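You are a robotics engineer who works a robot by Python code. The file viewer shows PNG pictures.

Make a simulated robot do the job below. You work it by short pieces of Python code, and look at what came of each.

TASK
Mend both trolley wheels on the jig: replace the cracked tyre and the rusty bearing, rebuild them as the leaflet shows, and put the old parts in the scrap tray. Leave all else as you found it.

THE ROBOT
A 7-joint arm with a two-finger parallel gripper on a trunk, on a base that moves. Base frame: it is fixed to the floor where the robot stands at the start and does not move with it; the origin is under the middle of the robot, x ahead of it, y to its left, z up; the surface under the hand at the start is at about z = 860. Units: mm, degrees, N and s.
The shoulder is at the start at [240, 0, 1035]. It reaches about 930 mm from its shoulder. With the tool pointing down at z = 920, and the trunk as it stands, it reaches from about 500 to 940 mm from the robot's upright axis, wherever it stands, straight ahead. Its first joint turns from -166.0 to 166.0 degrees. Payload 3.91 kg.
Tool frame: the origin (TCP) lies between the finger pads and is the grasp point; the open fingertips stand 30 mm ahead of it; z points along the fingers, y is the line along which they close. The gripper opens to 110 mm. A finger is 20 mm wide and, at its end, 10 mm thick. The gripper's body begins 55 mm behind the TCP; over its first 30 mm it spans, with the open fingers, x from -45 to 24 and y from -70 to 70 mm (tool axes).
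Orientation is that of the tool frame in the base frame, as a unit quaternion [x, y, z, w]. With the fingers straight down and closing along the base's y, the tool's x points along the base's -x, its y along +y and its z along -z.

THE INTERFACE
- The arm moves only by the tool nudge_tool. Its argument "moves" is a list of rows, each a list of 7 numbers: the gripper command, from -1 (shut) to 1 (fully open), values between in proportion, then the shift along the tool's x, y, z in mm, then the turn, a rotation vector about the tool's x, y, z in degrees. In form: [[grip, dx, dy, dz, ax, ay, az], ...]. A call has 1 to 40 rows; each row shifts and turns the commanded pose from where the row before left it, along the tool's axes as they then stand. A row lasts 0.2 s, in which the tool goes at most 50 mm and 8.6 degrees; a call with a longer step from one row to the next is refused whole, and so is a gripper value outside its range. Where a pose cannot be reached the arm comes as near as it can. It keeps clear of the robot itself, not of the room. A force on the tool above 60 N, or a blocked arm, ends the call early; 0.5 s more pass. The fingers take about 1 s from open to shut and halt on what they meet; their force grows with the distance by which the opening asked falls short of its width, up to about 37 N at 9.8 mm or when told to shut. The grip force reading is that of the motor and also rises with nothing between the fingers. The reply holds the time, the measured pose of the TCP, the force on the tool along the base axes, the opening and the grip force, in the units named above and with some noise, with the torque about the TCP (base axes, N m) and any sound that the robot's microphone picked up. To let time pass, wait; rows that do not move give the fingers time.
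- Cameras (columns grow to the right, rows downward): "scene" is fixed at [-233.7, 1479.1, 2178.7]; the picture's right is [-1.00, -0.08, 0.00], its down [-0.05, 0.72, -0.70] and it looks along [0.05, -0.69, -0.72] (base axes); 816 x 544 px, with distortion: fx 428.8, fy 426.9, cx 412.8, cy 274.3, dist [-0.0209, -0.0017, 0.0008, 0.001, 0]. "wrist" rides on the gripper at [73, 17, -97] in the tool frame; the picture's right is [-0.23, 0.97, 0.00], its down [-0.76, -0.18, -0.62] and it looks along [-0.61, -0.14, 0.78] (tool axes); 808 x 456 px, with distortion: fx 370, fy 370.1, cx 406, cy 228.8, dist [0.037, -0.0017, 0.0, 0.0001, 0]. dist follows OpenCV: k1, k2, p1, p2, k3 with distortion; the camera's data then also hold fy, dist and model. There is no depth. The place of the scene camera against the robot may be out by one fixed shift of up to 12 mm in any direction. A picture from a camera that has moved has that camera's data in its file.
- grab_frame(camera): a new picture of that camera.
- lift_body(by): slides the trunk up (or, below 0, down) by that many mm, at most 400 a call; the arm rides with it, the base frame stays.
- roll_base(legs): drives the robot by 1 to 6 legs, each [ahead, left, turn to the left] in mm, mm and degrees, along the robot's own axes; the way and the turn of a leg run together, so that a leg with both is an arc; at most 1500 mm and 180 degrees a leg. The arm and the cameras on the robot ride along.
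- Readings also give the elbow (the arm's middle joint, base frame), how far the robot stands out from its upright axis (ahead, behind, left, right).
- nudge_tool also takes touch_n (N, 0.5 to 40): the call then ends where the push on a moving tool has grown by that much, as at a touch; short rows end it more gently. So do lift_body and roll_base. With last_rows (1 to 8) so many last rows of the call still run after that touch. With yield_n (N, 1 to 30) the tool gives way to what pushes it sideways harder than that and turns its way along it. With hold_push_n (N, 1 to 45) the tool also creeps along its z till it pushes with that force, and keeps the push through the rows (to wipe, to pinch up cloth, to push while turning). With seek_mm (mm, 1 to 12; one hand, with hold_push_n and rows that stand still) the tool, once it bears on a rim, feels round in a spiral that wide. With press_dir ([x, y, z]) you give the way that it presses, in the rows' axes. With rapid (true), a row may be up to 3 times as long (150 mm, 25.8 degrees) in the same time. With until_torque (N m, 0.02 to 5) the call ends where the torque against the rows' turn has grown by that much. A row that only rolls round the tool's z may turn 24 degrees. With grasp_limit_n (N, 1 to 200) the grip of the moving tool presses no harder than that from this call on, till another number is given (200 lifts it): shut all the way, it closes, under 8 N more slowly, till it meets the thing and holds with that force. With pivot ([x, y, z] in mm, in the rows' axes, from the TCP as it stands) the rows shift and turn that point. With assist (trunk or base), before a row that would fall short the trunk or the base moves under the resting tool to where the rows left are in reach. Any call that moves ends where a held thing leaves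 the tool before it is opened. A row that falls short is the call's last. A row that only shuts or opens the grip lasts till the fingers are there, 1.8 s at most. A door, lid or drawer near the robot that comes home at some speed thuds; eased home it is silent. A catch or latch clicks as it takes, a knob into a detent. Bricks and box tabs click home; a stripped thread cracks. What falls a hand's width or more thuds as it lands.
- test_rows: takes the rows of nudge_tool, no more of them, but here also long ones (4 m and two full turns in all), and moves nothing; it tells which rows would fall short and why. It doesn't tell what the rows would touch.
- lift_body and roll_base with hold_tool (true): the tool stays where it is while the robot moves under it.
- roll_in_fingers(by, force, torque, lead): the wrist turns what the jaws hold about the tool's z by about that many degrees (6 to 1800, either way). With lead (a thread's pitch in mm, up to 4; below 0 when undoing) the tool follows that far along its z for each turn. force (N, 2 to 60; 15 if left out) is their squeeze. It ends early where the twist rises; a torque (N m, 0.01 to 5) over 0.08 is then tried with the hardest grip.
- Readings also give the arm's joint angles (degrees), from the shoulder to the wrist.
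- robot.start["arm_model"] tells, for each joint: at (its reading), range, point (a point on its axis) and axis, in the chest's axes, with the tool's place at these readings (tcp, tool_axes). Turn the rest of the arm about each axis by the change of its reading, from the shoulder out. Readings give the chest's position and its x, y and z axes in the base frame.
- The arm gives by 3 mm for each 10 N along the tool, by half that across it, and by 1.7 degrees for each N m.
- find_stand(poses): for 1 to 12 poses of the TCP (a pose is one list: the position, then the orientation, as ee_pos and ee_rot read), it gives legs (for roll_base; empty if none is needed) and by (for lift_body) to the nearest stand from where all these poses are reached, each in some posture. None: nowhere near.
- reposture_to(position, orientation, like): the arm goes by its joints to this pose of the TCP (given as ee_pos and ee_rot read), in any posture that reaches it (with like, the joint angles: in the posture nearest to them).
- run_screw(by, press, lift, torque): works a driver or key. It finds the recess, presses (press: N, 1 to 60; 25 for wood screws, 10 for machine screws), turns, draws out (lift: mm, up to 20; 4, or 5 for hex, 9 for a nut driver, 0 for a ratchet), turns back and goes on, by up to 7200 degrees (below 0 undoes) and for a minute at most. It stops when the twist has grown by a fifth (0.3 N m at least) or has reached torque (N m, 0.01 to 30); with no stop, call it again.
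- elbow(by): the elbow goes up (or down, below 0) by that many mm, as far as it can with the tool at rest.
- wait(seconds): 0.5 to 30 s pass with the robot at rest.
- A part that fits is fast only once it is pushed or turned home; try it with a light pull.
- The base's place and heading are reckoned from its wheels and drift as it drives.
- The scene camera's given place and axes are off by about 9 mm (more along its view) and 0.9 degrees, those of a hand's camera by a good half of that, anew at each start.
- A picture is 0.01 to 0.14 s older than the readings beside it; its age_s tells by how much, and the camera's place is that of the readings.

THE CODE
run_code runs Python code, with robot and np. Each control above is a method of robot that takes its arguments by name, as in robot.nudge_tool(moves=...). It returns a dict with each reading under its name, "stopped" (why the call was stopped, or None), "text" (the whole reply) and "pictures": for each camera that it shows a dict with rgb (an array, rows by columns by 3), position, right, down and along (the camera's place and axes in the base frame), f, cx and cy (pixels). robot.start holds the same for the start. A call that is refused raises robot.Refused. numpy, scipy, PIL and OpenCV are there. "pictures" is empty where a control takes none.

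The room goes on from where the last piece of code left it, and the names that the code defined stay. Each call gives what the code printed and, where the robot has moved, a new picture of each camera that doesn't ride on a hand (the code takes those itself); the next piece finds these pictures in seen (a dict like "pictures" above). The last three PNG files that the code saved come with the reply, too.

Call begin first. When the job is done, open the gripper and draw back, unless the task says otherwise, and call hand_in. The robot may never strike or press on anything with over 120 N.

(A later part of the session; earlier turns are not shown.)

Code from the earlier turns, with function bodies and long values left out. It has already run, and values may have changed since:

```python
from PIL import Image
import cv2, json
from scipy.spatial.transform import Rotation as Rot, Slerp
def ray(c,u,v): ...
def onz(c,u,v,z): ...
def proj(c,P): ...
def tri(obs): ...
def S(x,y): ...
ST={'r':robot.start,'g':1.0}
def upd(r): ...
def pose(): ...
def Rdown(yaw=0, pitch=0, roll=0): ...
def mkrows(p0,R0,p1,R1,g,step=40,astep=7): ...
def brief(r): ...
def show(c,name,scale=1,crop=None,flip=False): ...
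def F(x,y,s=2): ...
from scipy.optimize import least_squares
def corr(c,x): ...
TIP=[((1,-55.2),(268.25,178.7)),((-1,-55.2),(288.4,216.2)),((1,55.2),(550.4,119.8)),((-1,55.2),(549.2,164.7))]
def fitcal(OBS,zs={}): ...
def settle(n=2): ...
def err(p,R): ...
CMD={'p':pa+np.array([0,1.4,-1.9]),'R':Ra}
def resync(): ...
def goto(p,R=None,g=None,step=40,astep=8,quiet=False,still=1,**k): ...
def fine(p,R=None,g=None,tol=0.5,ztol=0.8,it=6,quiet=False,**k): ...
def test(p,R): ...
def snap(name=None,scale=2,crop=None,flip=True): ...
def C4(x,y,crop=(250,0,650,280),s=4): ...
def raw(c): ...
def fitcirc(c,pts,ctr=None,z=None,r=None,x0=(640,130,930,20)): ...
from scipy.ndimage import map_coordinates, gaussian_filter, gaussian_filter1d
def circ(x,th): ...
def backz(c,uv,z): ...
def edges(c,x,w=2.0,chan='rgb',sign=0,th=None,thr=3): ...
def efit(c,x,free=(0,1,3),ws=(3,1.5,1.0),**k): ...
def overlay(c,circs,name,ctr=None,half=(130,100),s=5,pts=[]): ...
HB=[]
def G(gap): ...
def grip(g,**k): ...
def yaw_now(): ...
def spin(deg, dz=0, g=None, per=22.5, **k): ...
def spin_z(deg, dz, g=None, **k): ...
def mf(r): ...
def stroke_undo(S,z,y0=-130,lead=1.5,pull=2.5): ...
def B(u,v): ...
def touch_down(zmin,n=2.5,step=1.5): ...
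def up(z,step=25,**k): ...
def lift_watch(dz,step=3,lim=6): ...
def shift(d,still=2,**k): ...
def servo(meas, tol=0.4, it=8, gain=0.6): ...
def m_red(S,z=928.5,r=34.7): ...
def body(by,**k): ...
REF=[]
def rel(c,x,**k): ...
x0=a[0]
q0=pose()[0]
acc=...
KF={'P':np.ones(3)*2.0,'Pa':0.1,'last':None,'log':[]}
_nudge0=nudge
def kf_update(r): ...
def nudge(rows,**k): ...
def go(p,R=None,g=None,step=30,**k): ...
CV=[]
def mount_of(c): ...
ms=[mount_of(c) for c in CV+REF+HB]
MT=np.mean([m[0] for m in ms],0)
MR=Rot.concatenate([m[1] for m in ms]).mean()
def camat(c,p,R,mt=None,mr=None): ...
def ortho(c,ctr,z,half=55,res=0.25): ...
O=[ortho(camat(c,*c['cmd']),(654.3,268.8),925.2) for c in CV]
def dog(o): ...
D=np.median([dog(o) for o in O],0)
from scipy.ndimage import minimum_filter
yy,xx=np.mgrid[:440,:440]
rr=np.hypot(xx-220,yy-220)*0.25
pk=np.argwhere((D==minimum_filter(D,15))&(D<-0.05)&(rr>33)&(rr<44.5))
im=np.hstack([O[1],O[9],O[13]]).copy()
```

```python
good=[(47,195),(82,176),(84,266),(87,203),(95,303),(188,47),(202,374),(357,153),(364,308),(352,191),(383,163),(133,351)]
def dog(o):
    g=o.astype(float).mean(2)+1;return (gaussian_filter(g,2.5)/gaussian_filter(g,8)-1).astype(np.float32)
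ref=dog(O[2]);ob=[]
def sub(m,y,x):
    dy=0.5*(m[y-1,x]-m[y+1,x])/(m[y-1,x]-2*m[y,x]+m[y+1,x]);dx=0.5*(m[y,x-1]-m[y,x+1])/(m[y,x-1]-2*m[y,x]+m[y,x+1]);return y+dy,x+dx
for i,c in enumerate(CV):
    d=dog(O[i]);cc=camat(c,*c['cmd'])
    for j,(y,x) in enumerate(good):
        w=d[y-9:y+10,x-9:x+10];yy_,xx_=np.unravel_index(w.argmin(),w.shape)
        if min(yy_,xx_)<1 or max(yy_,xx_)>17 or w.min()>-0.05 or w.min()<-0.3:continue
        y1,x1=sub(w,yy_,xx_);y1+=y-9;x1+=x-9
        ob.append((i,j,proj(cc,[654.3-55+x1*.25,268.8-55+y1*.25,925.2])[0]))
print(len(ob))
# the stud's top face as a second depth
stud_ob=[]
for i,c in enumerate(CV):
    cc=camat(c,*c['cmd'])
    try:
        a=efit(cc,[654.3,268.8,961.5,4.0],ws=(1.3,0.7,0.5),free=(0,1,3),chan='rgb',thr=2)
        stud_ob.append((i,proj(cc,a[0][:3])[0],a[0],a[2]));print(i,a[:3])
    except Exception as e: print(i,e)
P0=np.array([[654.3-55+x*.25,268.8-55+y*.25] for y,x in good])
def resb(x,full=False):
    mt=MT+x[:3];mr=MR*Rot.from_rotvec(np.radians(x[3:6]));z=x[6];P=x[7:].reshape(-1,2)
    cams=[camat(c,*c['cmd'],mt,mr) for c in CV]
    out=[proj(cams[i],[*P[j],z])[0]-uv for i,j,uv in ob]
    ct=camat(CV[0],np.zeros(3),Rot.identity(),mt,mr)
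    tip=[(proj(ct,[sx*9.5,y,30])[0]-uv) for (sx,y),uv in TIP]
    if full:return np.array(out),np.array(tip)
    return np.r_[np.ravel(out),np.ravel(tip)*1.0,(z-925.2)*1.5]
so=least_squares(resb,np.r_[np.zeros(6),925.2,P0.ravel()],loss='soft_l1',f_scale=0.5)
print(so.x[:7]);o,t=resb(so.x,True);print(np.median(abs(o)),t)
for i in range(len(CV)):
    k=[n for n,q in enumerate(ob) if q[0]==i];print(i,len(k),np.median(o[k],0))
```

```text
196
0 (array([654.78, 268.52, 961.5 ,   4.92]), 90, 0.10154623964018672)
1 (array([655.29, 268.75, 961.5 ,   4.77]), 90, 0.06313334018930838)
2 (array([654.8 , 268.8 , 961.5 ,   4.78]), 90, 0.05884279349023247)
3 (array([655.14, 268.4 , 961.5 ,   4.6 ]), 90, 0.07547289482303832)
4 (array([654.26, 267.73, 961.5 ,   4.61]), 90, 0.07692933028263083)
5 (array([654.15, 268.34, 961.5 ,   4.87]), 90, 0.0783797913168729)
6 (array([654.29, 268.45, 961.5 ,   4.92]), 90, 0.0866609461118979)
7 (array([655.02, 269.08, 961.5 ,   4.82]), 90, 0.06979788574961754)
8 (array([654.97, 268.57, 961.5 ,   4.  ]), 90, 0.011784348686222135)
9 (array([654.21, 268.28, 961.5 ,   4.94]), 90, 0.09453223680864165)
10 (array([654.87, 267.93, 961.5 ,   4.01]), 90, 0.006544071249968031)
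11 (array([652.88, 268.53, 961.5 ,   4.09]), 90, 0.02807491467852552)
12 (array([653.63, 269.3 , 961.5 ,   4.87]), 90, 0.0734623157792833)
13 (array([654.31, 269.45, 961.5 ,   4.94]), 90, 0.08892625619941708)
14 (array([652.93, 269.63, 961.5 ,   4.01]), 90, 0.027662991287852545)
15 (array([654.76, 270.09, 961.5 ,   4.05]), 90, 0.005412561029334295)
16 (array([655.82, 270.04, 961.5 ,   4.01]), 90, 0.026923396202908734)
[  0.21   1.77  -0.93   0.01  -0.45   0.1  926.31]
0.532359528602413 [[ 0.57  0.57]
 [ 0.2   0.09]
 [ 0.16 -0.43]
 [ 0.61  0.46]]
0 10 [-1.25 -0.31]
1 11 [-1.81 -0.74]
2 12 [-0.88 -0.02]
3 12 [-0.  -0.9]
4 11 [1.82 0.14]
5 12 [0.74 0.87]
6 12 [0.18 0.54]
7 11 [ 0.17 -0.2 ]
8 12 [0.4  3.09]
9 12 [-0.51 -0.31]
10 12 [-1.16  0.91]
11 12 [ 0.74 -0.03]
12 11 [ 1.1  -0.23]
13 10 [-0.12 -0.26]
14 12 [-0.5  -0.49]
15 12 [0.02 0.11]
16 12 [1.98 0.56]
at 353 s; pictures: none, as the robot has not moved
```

```python
MT=MT+so.x[:3];MR=MR*Rot.from_rotvec(np.radians(so.x[3:6]))
def snap(name=None,scale=2,crop=None,flip=True):
    c=camat(robot.grab_frame(camera='wrist')['pictures']['wrist'],CMD['p'].copy(),CMD['R'])
    if name: show(c,name,scale,crop,flip)
    return c
obs=[]
for i,uv,x,e in stud_ob:
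    cc=camat(CV[i],*CV[i]['cmd'])
    if x[3]<4.2: obs.append((cc,*uv))
print(tri(obs))
obs=[(camat(CV[i],*CV[i]['cmd']),*uv) for i,uv,x,e in stud_ob if x[3]>4.5]
print(tri(obs))
go([654.3,268.8,1060]);go([760,-190,1060])
T1=snap('h1.png')
go([600,-140,1040])
T2=snap('h2.png')
print(ST['r']['text'])
```

```text
(array([654.44, 268.84, 963.24]), [array([-0.3,  2.1]), array([-1.6,  0.2]), array([ 0.6, -0.8]), array([-0.6, -1.4]), array([ 0.1, -0.4]), array([2.4, 0.3])])
(array([654.44, 269.  , 962.14]), [array([-1.1, -0.2]), array([-1.7, -0.9]), array([-0.8,  0.2]), array([ 0.2, -0.6]), array([1.7, 0.5]), array([0.9, 1.1]), array([0.2, 0.6]), array([-0.4, -0. ]), array([-0.9, -0.6]), array([ 0.2, -0.1]), array([-0.8,  0.3])])
t: 358.9
ee_pos: [598.7, -141.1, 1038.4]
ee_rot: [0.096, 0.995, -0.001, 0.0]
contact_force: [-0.3, 0.2, -0.1]
mean force: [-0.9, 0.07, -0.03]
ft_torque: [0.01, -0.01, 0.01]
finger_gap: 109.8
grip_force: 0.0
joint angles: [85.1, 103.2, -73.7, 121.9, -70.2, 96.4, -129.2]
elbow: [304.6, -343.8, 1193.2]
joints allow a turn about the tool's z of: [60.0, -40.0]
trunk travel left (down, up): [-614.0, 69.0]
robot x, y, heading: [-0.9, -1.4, 0.1]
stands out: [650.0, 340.0, 340.0, 418.0]
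chest position: [141.1, -0.1, 1100.6]
chest axes: [[1.0, 0.0, -0.0003], [0.0, 1.0, 0.0001], [0.0003, -0.0001, 1.0]]
at 359 s; pictures: scene, h1.png, h2.png
```

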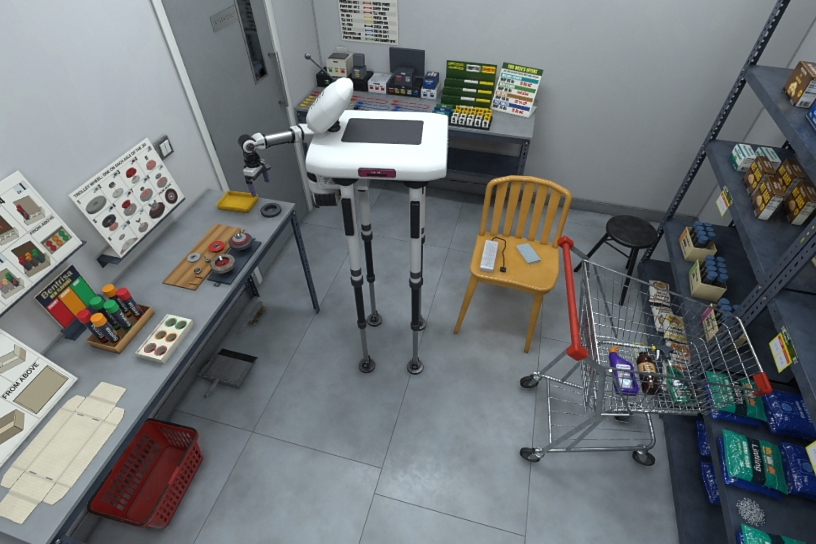

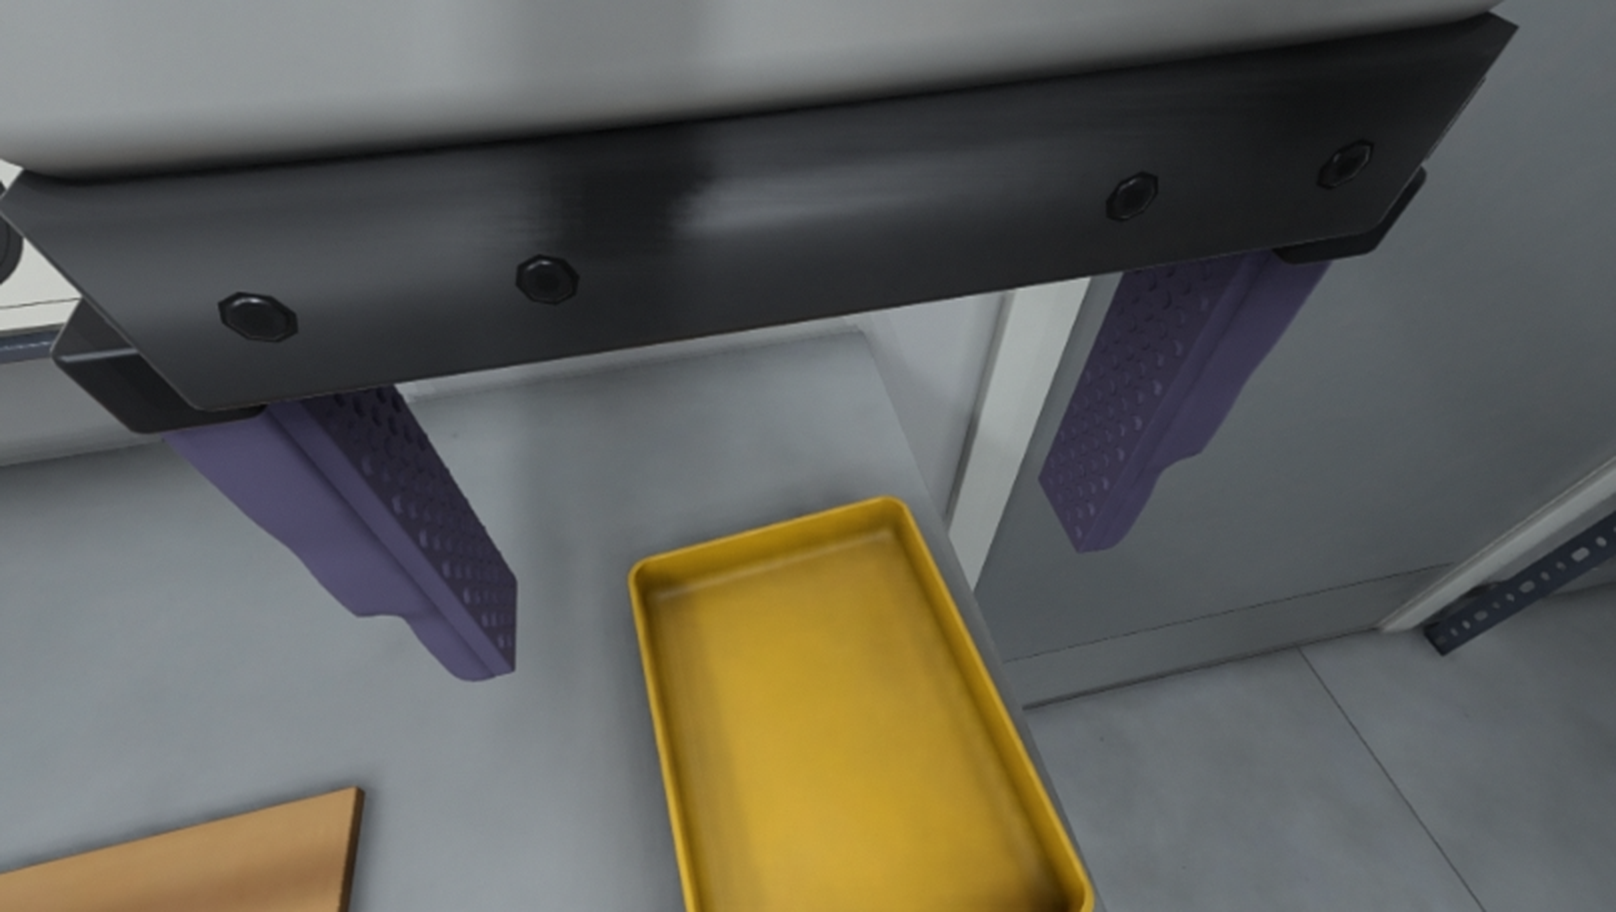

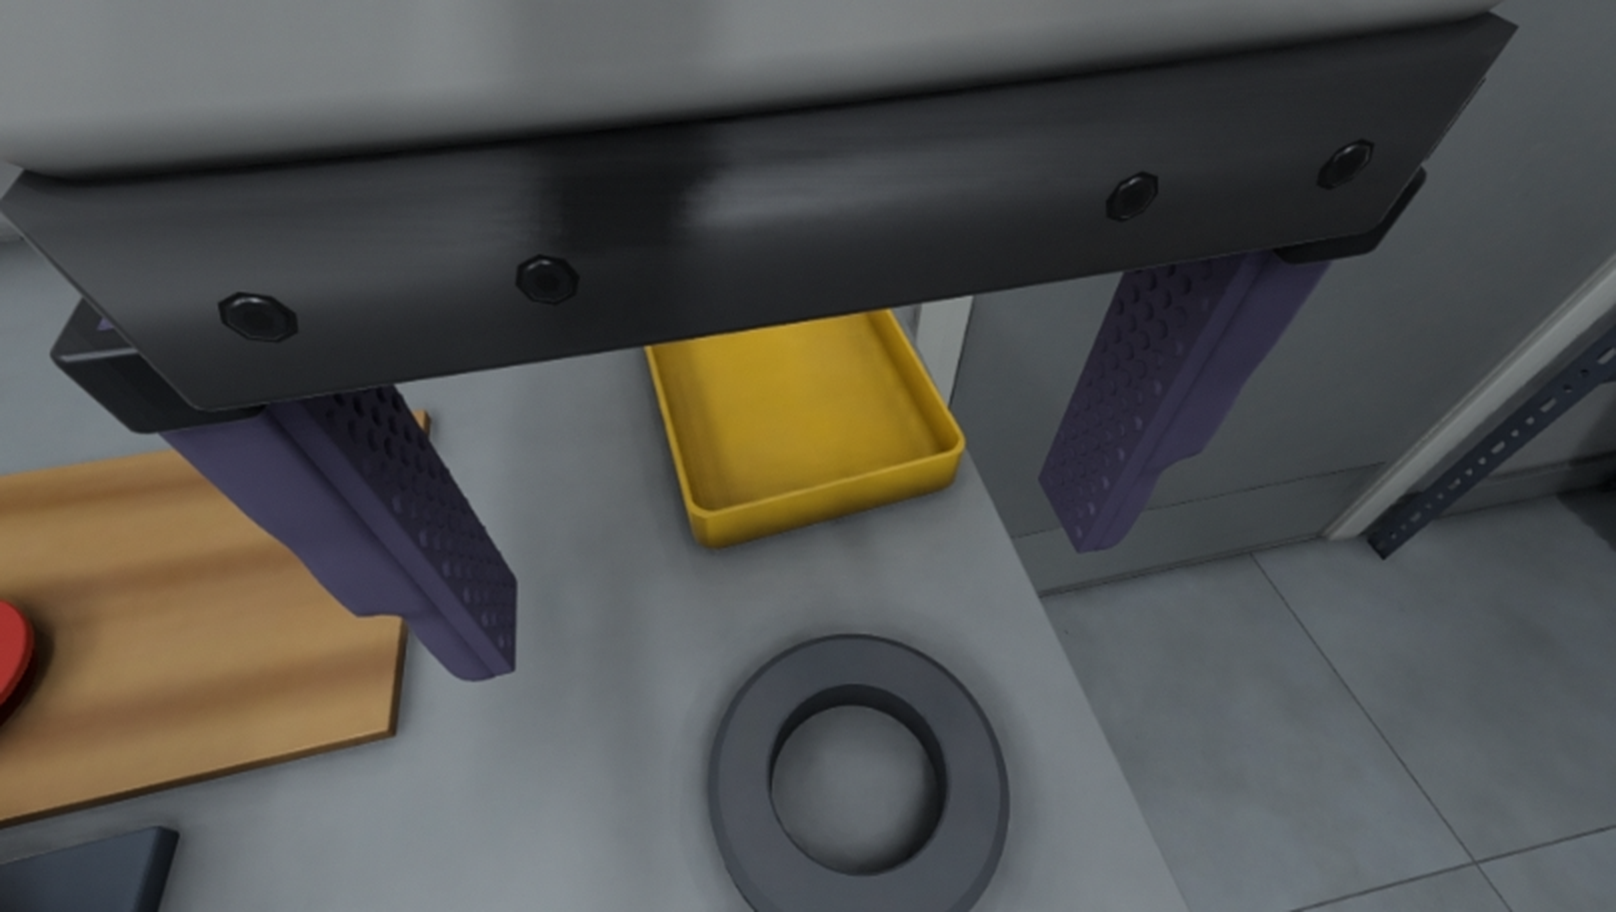

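```python
SB=np.array([654.4,268.9,963.2])
print(tri([(T1,*F(1091,900)),(T2,*F(963,444))]))
for z in (885,890):
    print(z,[onz(T1,*F(*q),z) for q in [(627,566),(900,494),(1096,905)]],[onz(T2,*F(*q),z) for q in [(692,520),(968,446)]])
print([onz(T2,*F(*q),860) for q in [(705,550),(955,486)]])
print(fitcirc(T2,[F(*q) for q in [(857,634),(709,790),(1009,790),(760,668),(960,685)]],z=881,x0=(580,-150,881,50)))
print(fitcirc(T2,[F(*q) for q in [(857,685),(770,780),(946,780),(860,877)]],z=884,x0=(580,-150,884,30)))
print(onz(T2,*F(1050,610),860),onz(T2,*F(1185,905),860))
```

```text
(array([ 688.74, -257.09,  889.14]), [array([ 0.7, -0.1]), array([-0.5,  0.1])])
885 [array([ 865.34, -156.42,  885.  ]), array([ 851.01, -279.51,  885.  ]), array([ 686.85, -259.58,  885.  ])] [array([ 702.16, -136.65,  885.  ]), array([ 689.51, -260.46,  885.  ])]
890 [array([ 862.2, -156.5,  890. ]), array([ 848.13, -277.36,  890.  ]), array([ 686.95, -257.79,  890.  ])] [array([ 698.82, -136.14,  890.  ]), array([ 686.42, -257.52,  890.  ])]
[array([ 701.75, -139.37,  860.  ]), array([ 686.97, -256.94,  860.  ])]
(array([ 587.71, -155.01,  881.  ,   49.01]), array([ 0.23, -0.23,  0.38,  0.21, -0.6 ]))
(array([ 587.29, -154.79,  884.  ,   28.96]), array([ 0.28, -0.3 , -0.3 ,  0.32]))
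[ 617.26 -259.64  860.  ] [ 515.29 -237.18  860.  ]
at 359 s; pictures: none, as the robot has not moved
```

```python
go([SB[0],SB[1],1040],Rdown(-11),g=1)
go([SB[0],SB[1],965],step=20)
c=snap();a=efit(c,[SB[0],SB[1],925.7,29],chan='gray',sign=1);print(a[:3])
r=go([a[0][0],a[0][1],937],step=4,touch_n=5);brief(r)
r=grip(-1,grasp_limit_n=25);brief(r);print(mf(r))
c=snap('h1.png')
ok=lift_watch(18,6)
c=snap('h2.png')
```

```text
(array([653.71, 269.6 , 925.7 ,  29.21]), 84, 0.11015391493855375)
t 365.6 pos [655.6, 269.2, 935.4] F [-0.9, 0.1, -0.1] T [0.01, -0.01, -0.02] gap 109.8 gf 0.2 stop None
t 367.1 pos [655.6, 269.1, 935.5] F [-0.3, 0.3, 1.0] T [-0.02, 0.03, 0.02] gap 99.5 gf 21.9 stop None
[-0.58  0.26  0.04]
[-0.36 -0.12 -1.1 ] [655.5, 269.4, 941.9] 99.5 
[ 0.08 -0.18 -0.92] [654.6, 269.7, 949.1] 99.5 
[ 0.32 -0.03 -1.05] [655.7, 269.5, 954.2] 99.5
at 370 s; pictures: scene, h1.png, h2.png
```

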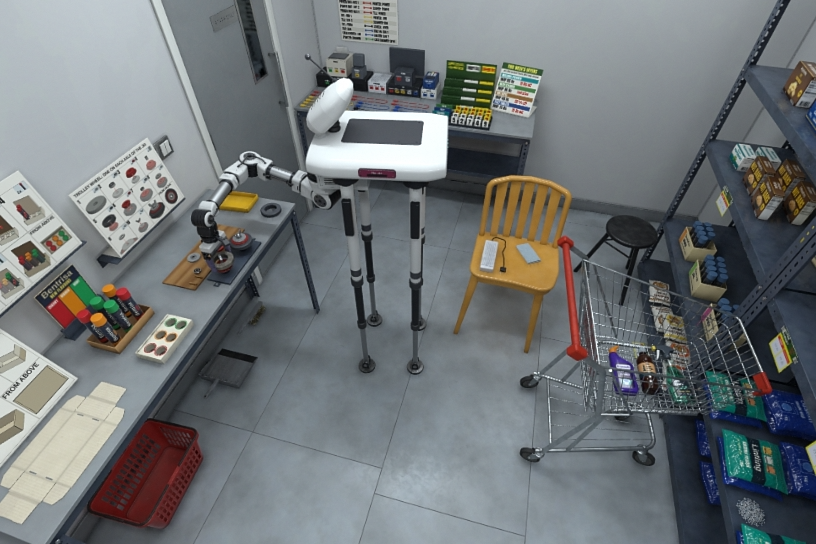

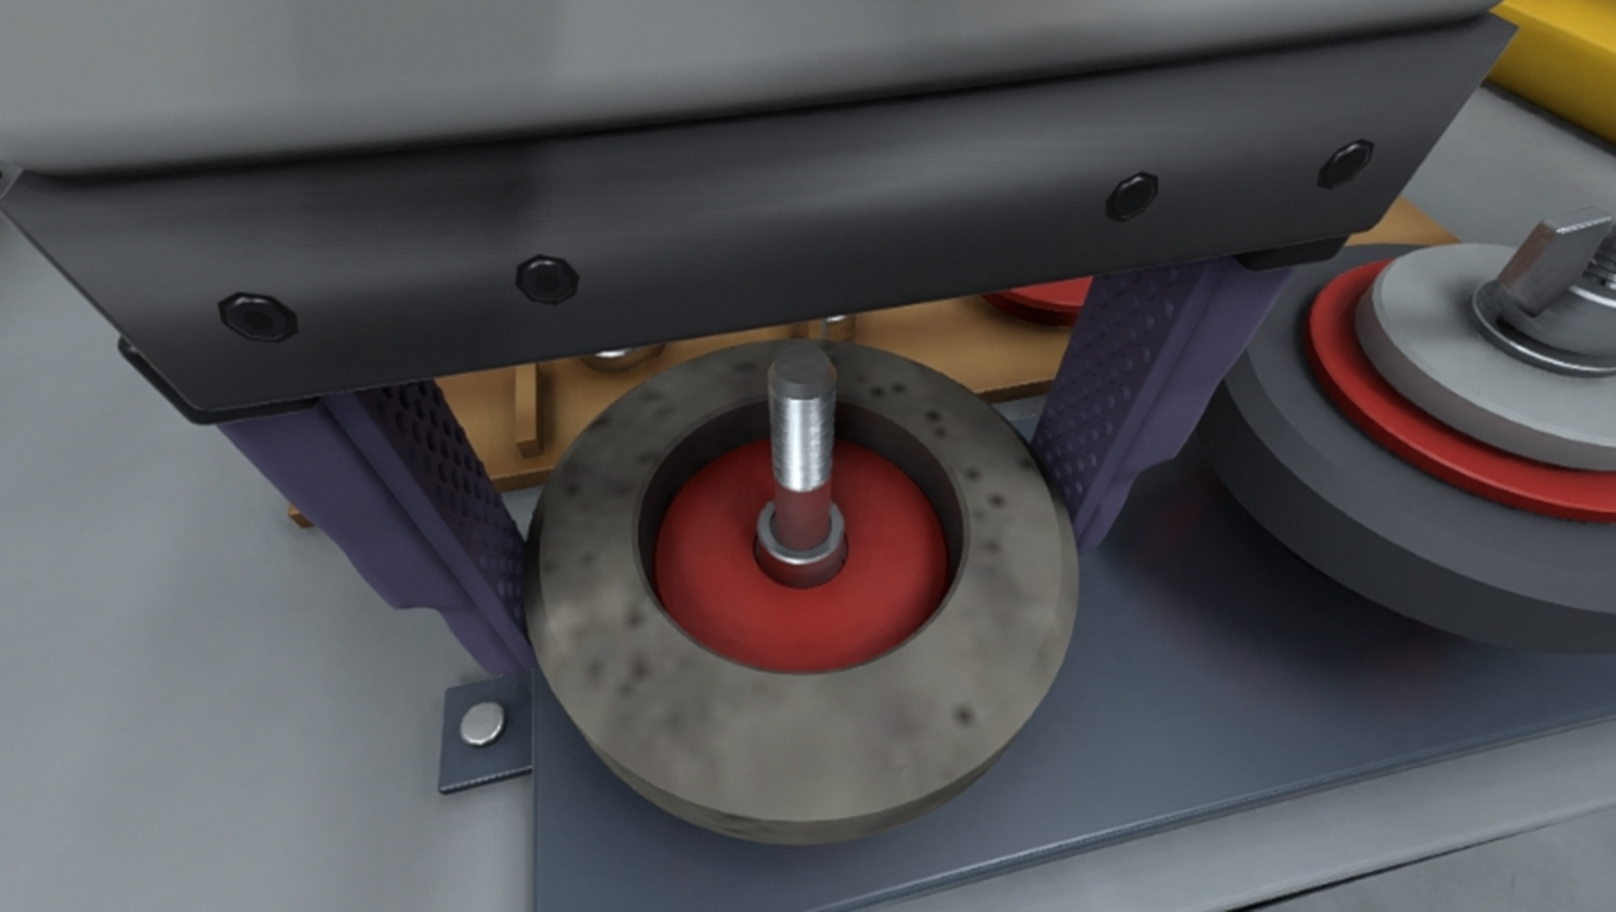

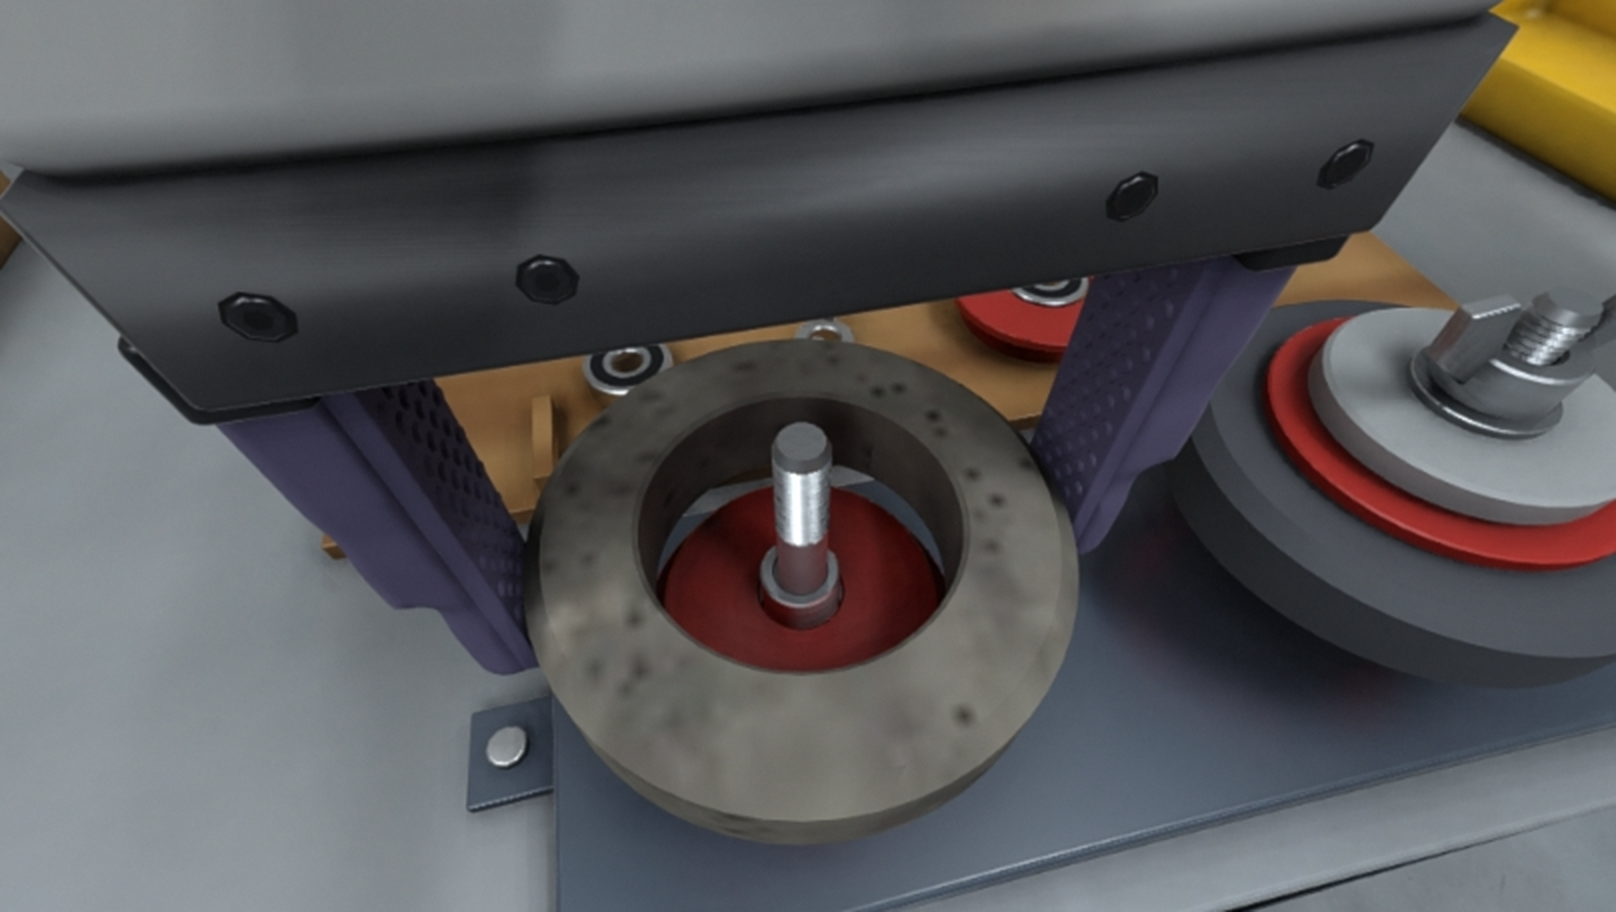

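```python
go([*CMD['p'][:2],1030],step=15)
TC=np.array([774,-207.0]);TL=np.array([0.992,-0.123]);TS=np.array([0.123,0.992])
tp=TC+3*TL
go([*tp,1030],step=25)
test([*tp,1030],Rdown(-97))
rows=mkrows(CMD['p'],CMD['R'],[*tp,1030],Rdown(-97),-1,50,8)+mkrows([*tp,1030],Rdown(-97),[*tp,896],Rdown(-97),-1,50,8)
tx=robot.test_rows(moves=rows)['text'];print(tx)
if tx.startswith('every'):
    go([*tp,1030],Rdown(-97));r=go([*tp,945],step=20);print(r['text'])
c=snap('h1.png')
```

```text
every row is in reach
every row is in reach
t: 380.4
ee_pos: [779.0, -207.3, 944.9]
ee_rot: [0.75, 0.661, 0.0, 0.0]
contact_force: [-0.3, -0.4, -1.1]
mean force: [0.3, -0.09, -1.36]
ft_torque: [0.02, 0.01, 0.05]
finger_gap: 99.5
grip_force: 21.7
joint angles: [63.5, 98.2, -91.6, 84.8, -81.8, 89.2, -61.7]
elbow: [432.3, -303.7, 1149.4]
joints allow a turn about the tool's z of: [240.0, -110.0]
trunk travel left (down, up): [-614.0, 69.0]
robot x, y, heading: [-0.9, -1.4, 0.1]
stands out: [845.0, 340.0, 340.0, 370.0]
chest position: [140.0, -0.6, 1098.3]
chest axes: [[1.0, 0.0, 0.0], [0.0, 1.0, 0.0], [0.0, 0.0, 1.0]]
at 380 s; pictures: scene, h1.png
```

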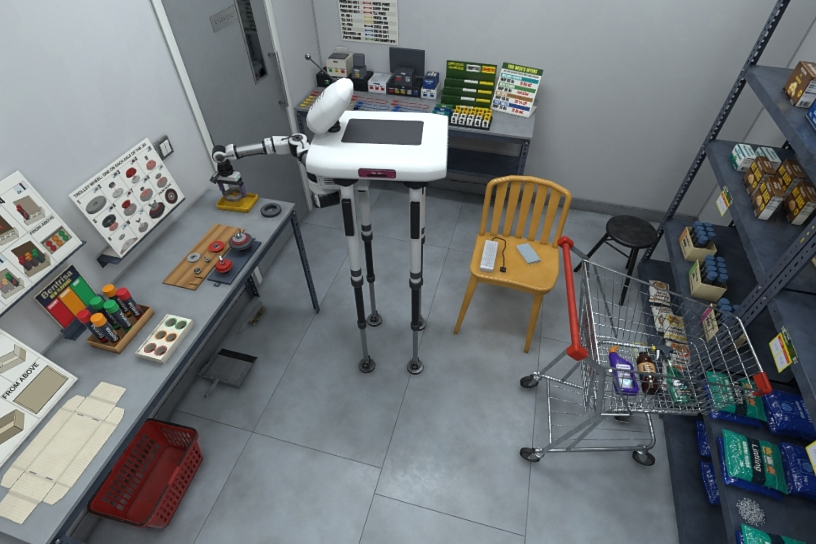

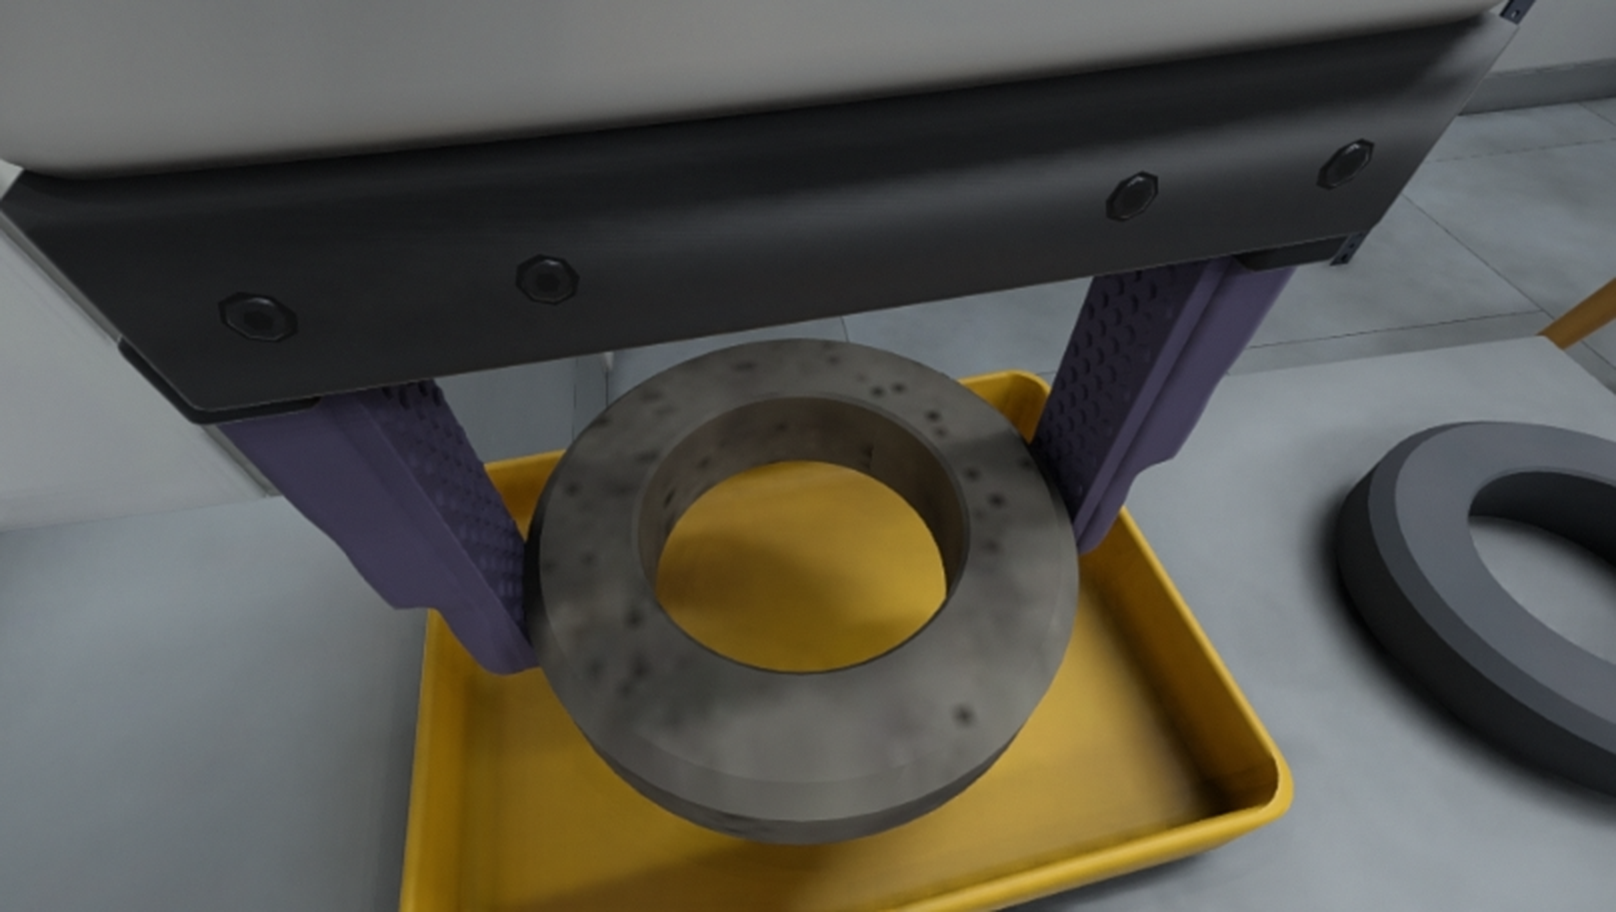

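```python
r=go([*tp,906],step=5,touch_n=3);brief(r)
if not r['stopped']: r=touch_down(890,n=3,step=1.5)
snap('h1.png')
if r['ee_pos'][2]<902:
    grip(G(106));go([*CMD['p'][:2],1000],step=12)
snap('h2.png')
```

```text
t 382.5 pos [780.1, -205.9, 905.5] F [-0.9, 0.2, -1.6] T [-0.03, -0.04, 0.02] gap 99.5 gf 21.7 stop None
touch [779.4, -206.3, 897.4] [ 0.82 -0.24  0.8 ] 99.5
at 389 s; pictures: scene, h1.png, h2.png
```

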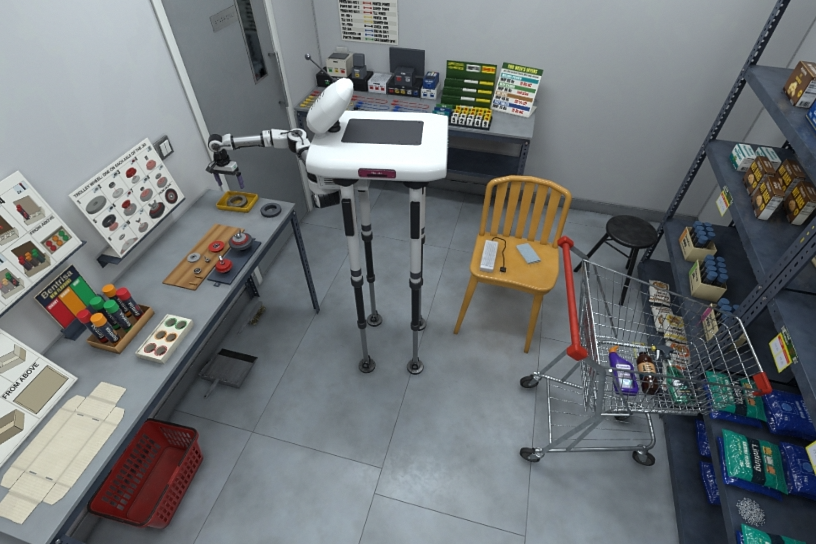

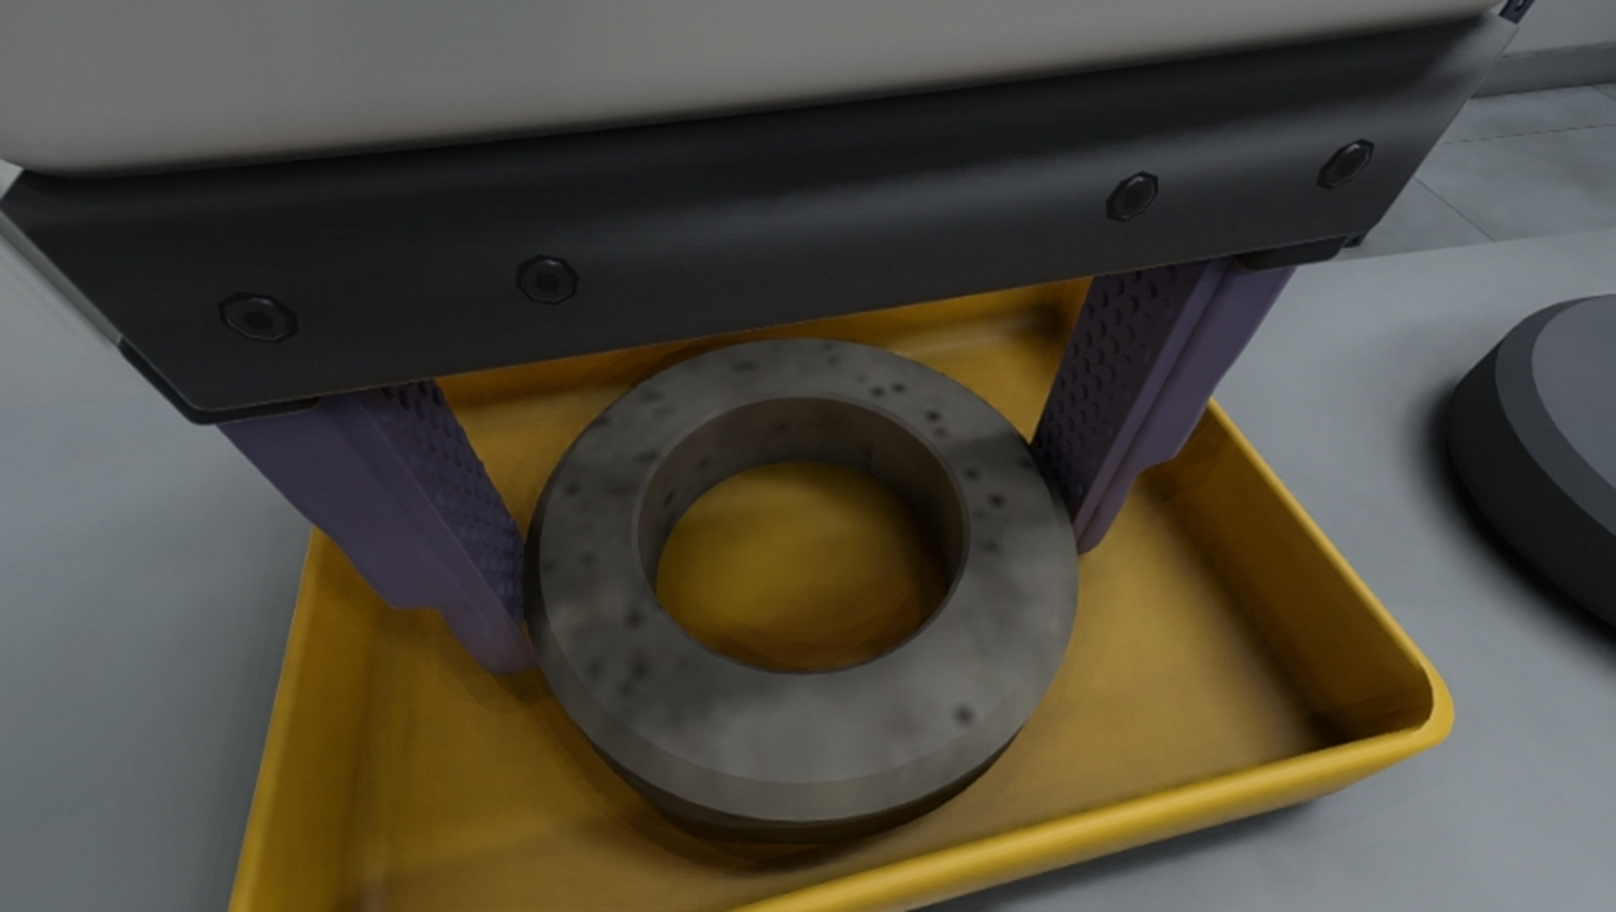

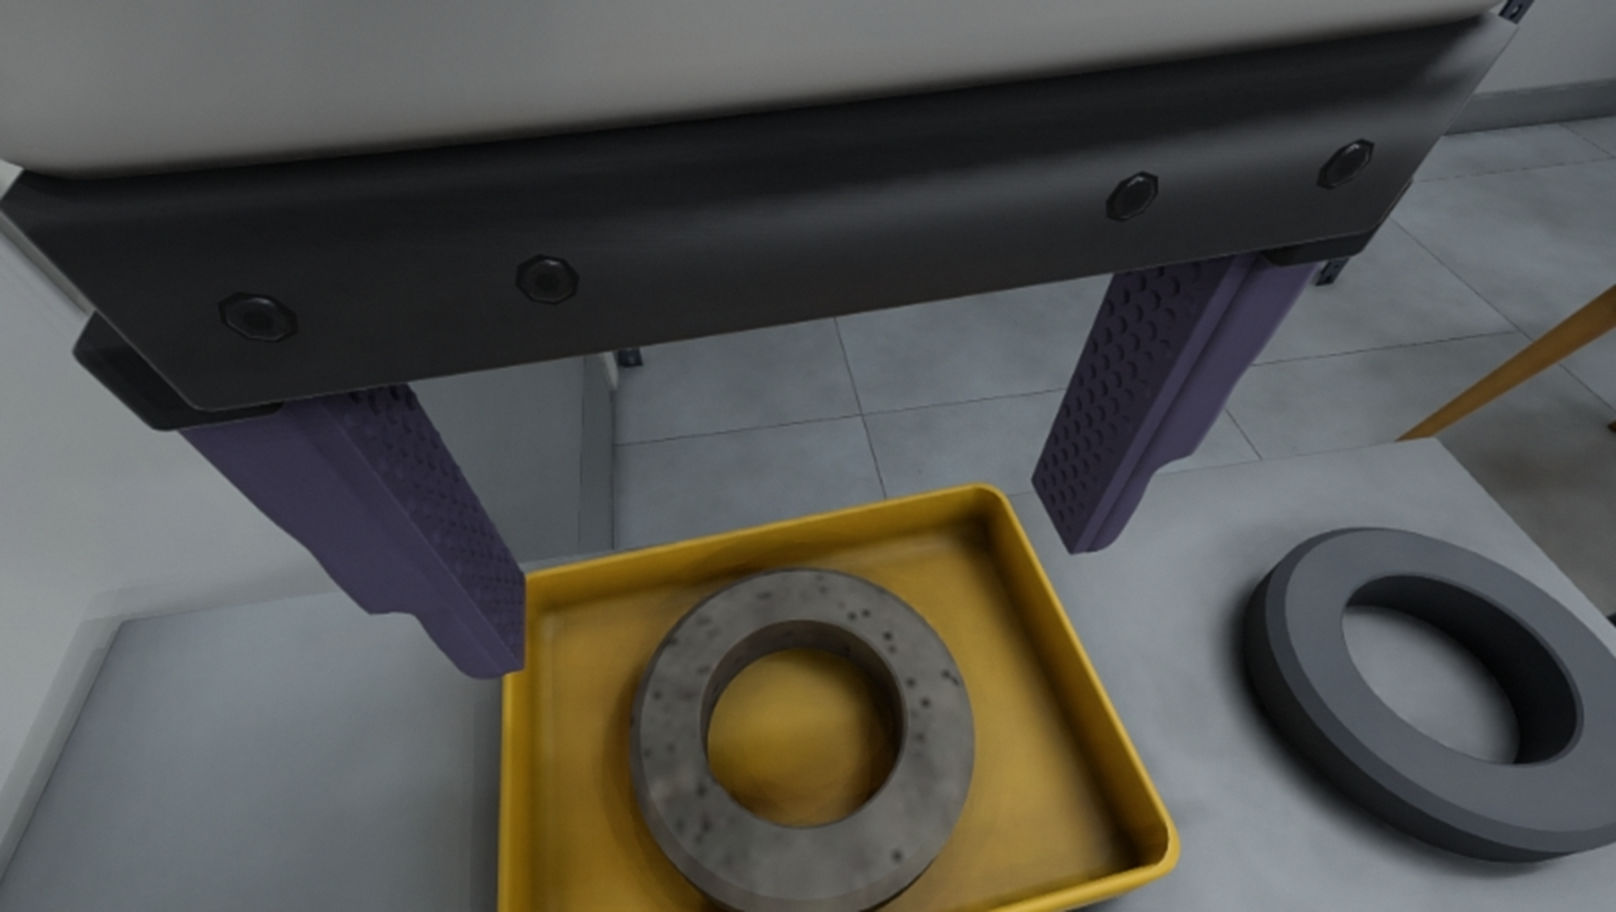

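```python
go([*CMD['p'][:2],1040],Rdown(-11),g=1)
go([SB[0],SB[1],1040])
go([SB[0],SB[1],985])
c=snap();hB=c
a=efit(c,[SB[0],SB[1],902,34.8],chan='red',sign=-1,th=np.radians(np.arange(60,300,4)));print(a[:3])
b=efit(c,[SB[0],SB[1],914,28.2],chan='rgb');print(b[:3])
s_=efit(c,[SB[0],SB[1],962,4.9],ws=(1.3,.7,.5));print(s_[:3])
overlay(c,[a[0],b[0],s_[0]],'h1.png',half=(130,110))
go([SB[0],SB[1],1040])
NT=np.array([587.5,-155])
go([*NT,1040]);go([*NT,935],step=20)
c=snap();a=efit(c,[*NT,884,29.1],chan='gray',sign=1);print(a[:3])
b=efit(c,[*NT,881,49.3],chan='gray',sign=1);print(b[:3])
overlay(c,[a[0],b[0]],'h2.png',half=(160,130),s=4)
print(ST['r']['text'])
```

```text
(array([653.54, 268.82, 902.  ,  34.75]), 60, 0.09669920437262292)
(array([653.56, 268.99, 914.  ,  28.26]), 87, 0.10587226787108861)
(array([653.98, 268.6 , 962.  ,   4.93]), 89, 0.0908241612071361)
(array([ 586.21, -156.77,  884.  ,   28.84]), 90, 0.10239958443691499)
(array([ 586.4 , -156.94,  881.  ,   48.76]), 76, 0.09449838616547268)
t: 403.0
ee_pos: [588.2, -154.2, 935.5]
ee_rot: [0.096, 0.995, 0.001, 0.001]
contact_force: [-0.6, 0.0, 0.0]
mean force: [0.24, -0.27, -0.94]
ft_torque: [-0.01, -0.03, -0.01]
finger_gap: 110.1
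grip_force: 0.0
joint angles: [88.1, 96.6, -86.2, 127.3, -82.5, 88.9, -129.6]
elbow: [286.2, -356.1, 1141.5]
joints allow a turn about the tool's z of: [210.0, -40.0]
trunk travel left (down, up): [-614.0, 69.0]
robot x, y, heading: [-0.9, -1.4, 0.1]
stands out: [639.0, 340.0, 340.0, 427.0]
chest position: [139.6, -0.7, 1098.4]
chest axes: [[1.0, 0.0, 0.0001], [0.0, 1.0, 0.0], [-0.0001, 0.0, 1.0]]
at 403 s; pictures: scene, h1.png, h2.png
```

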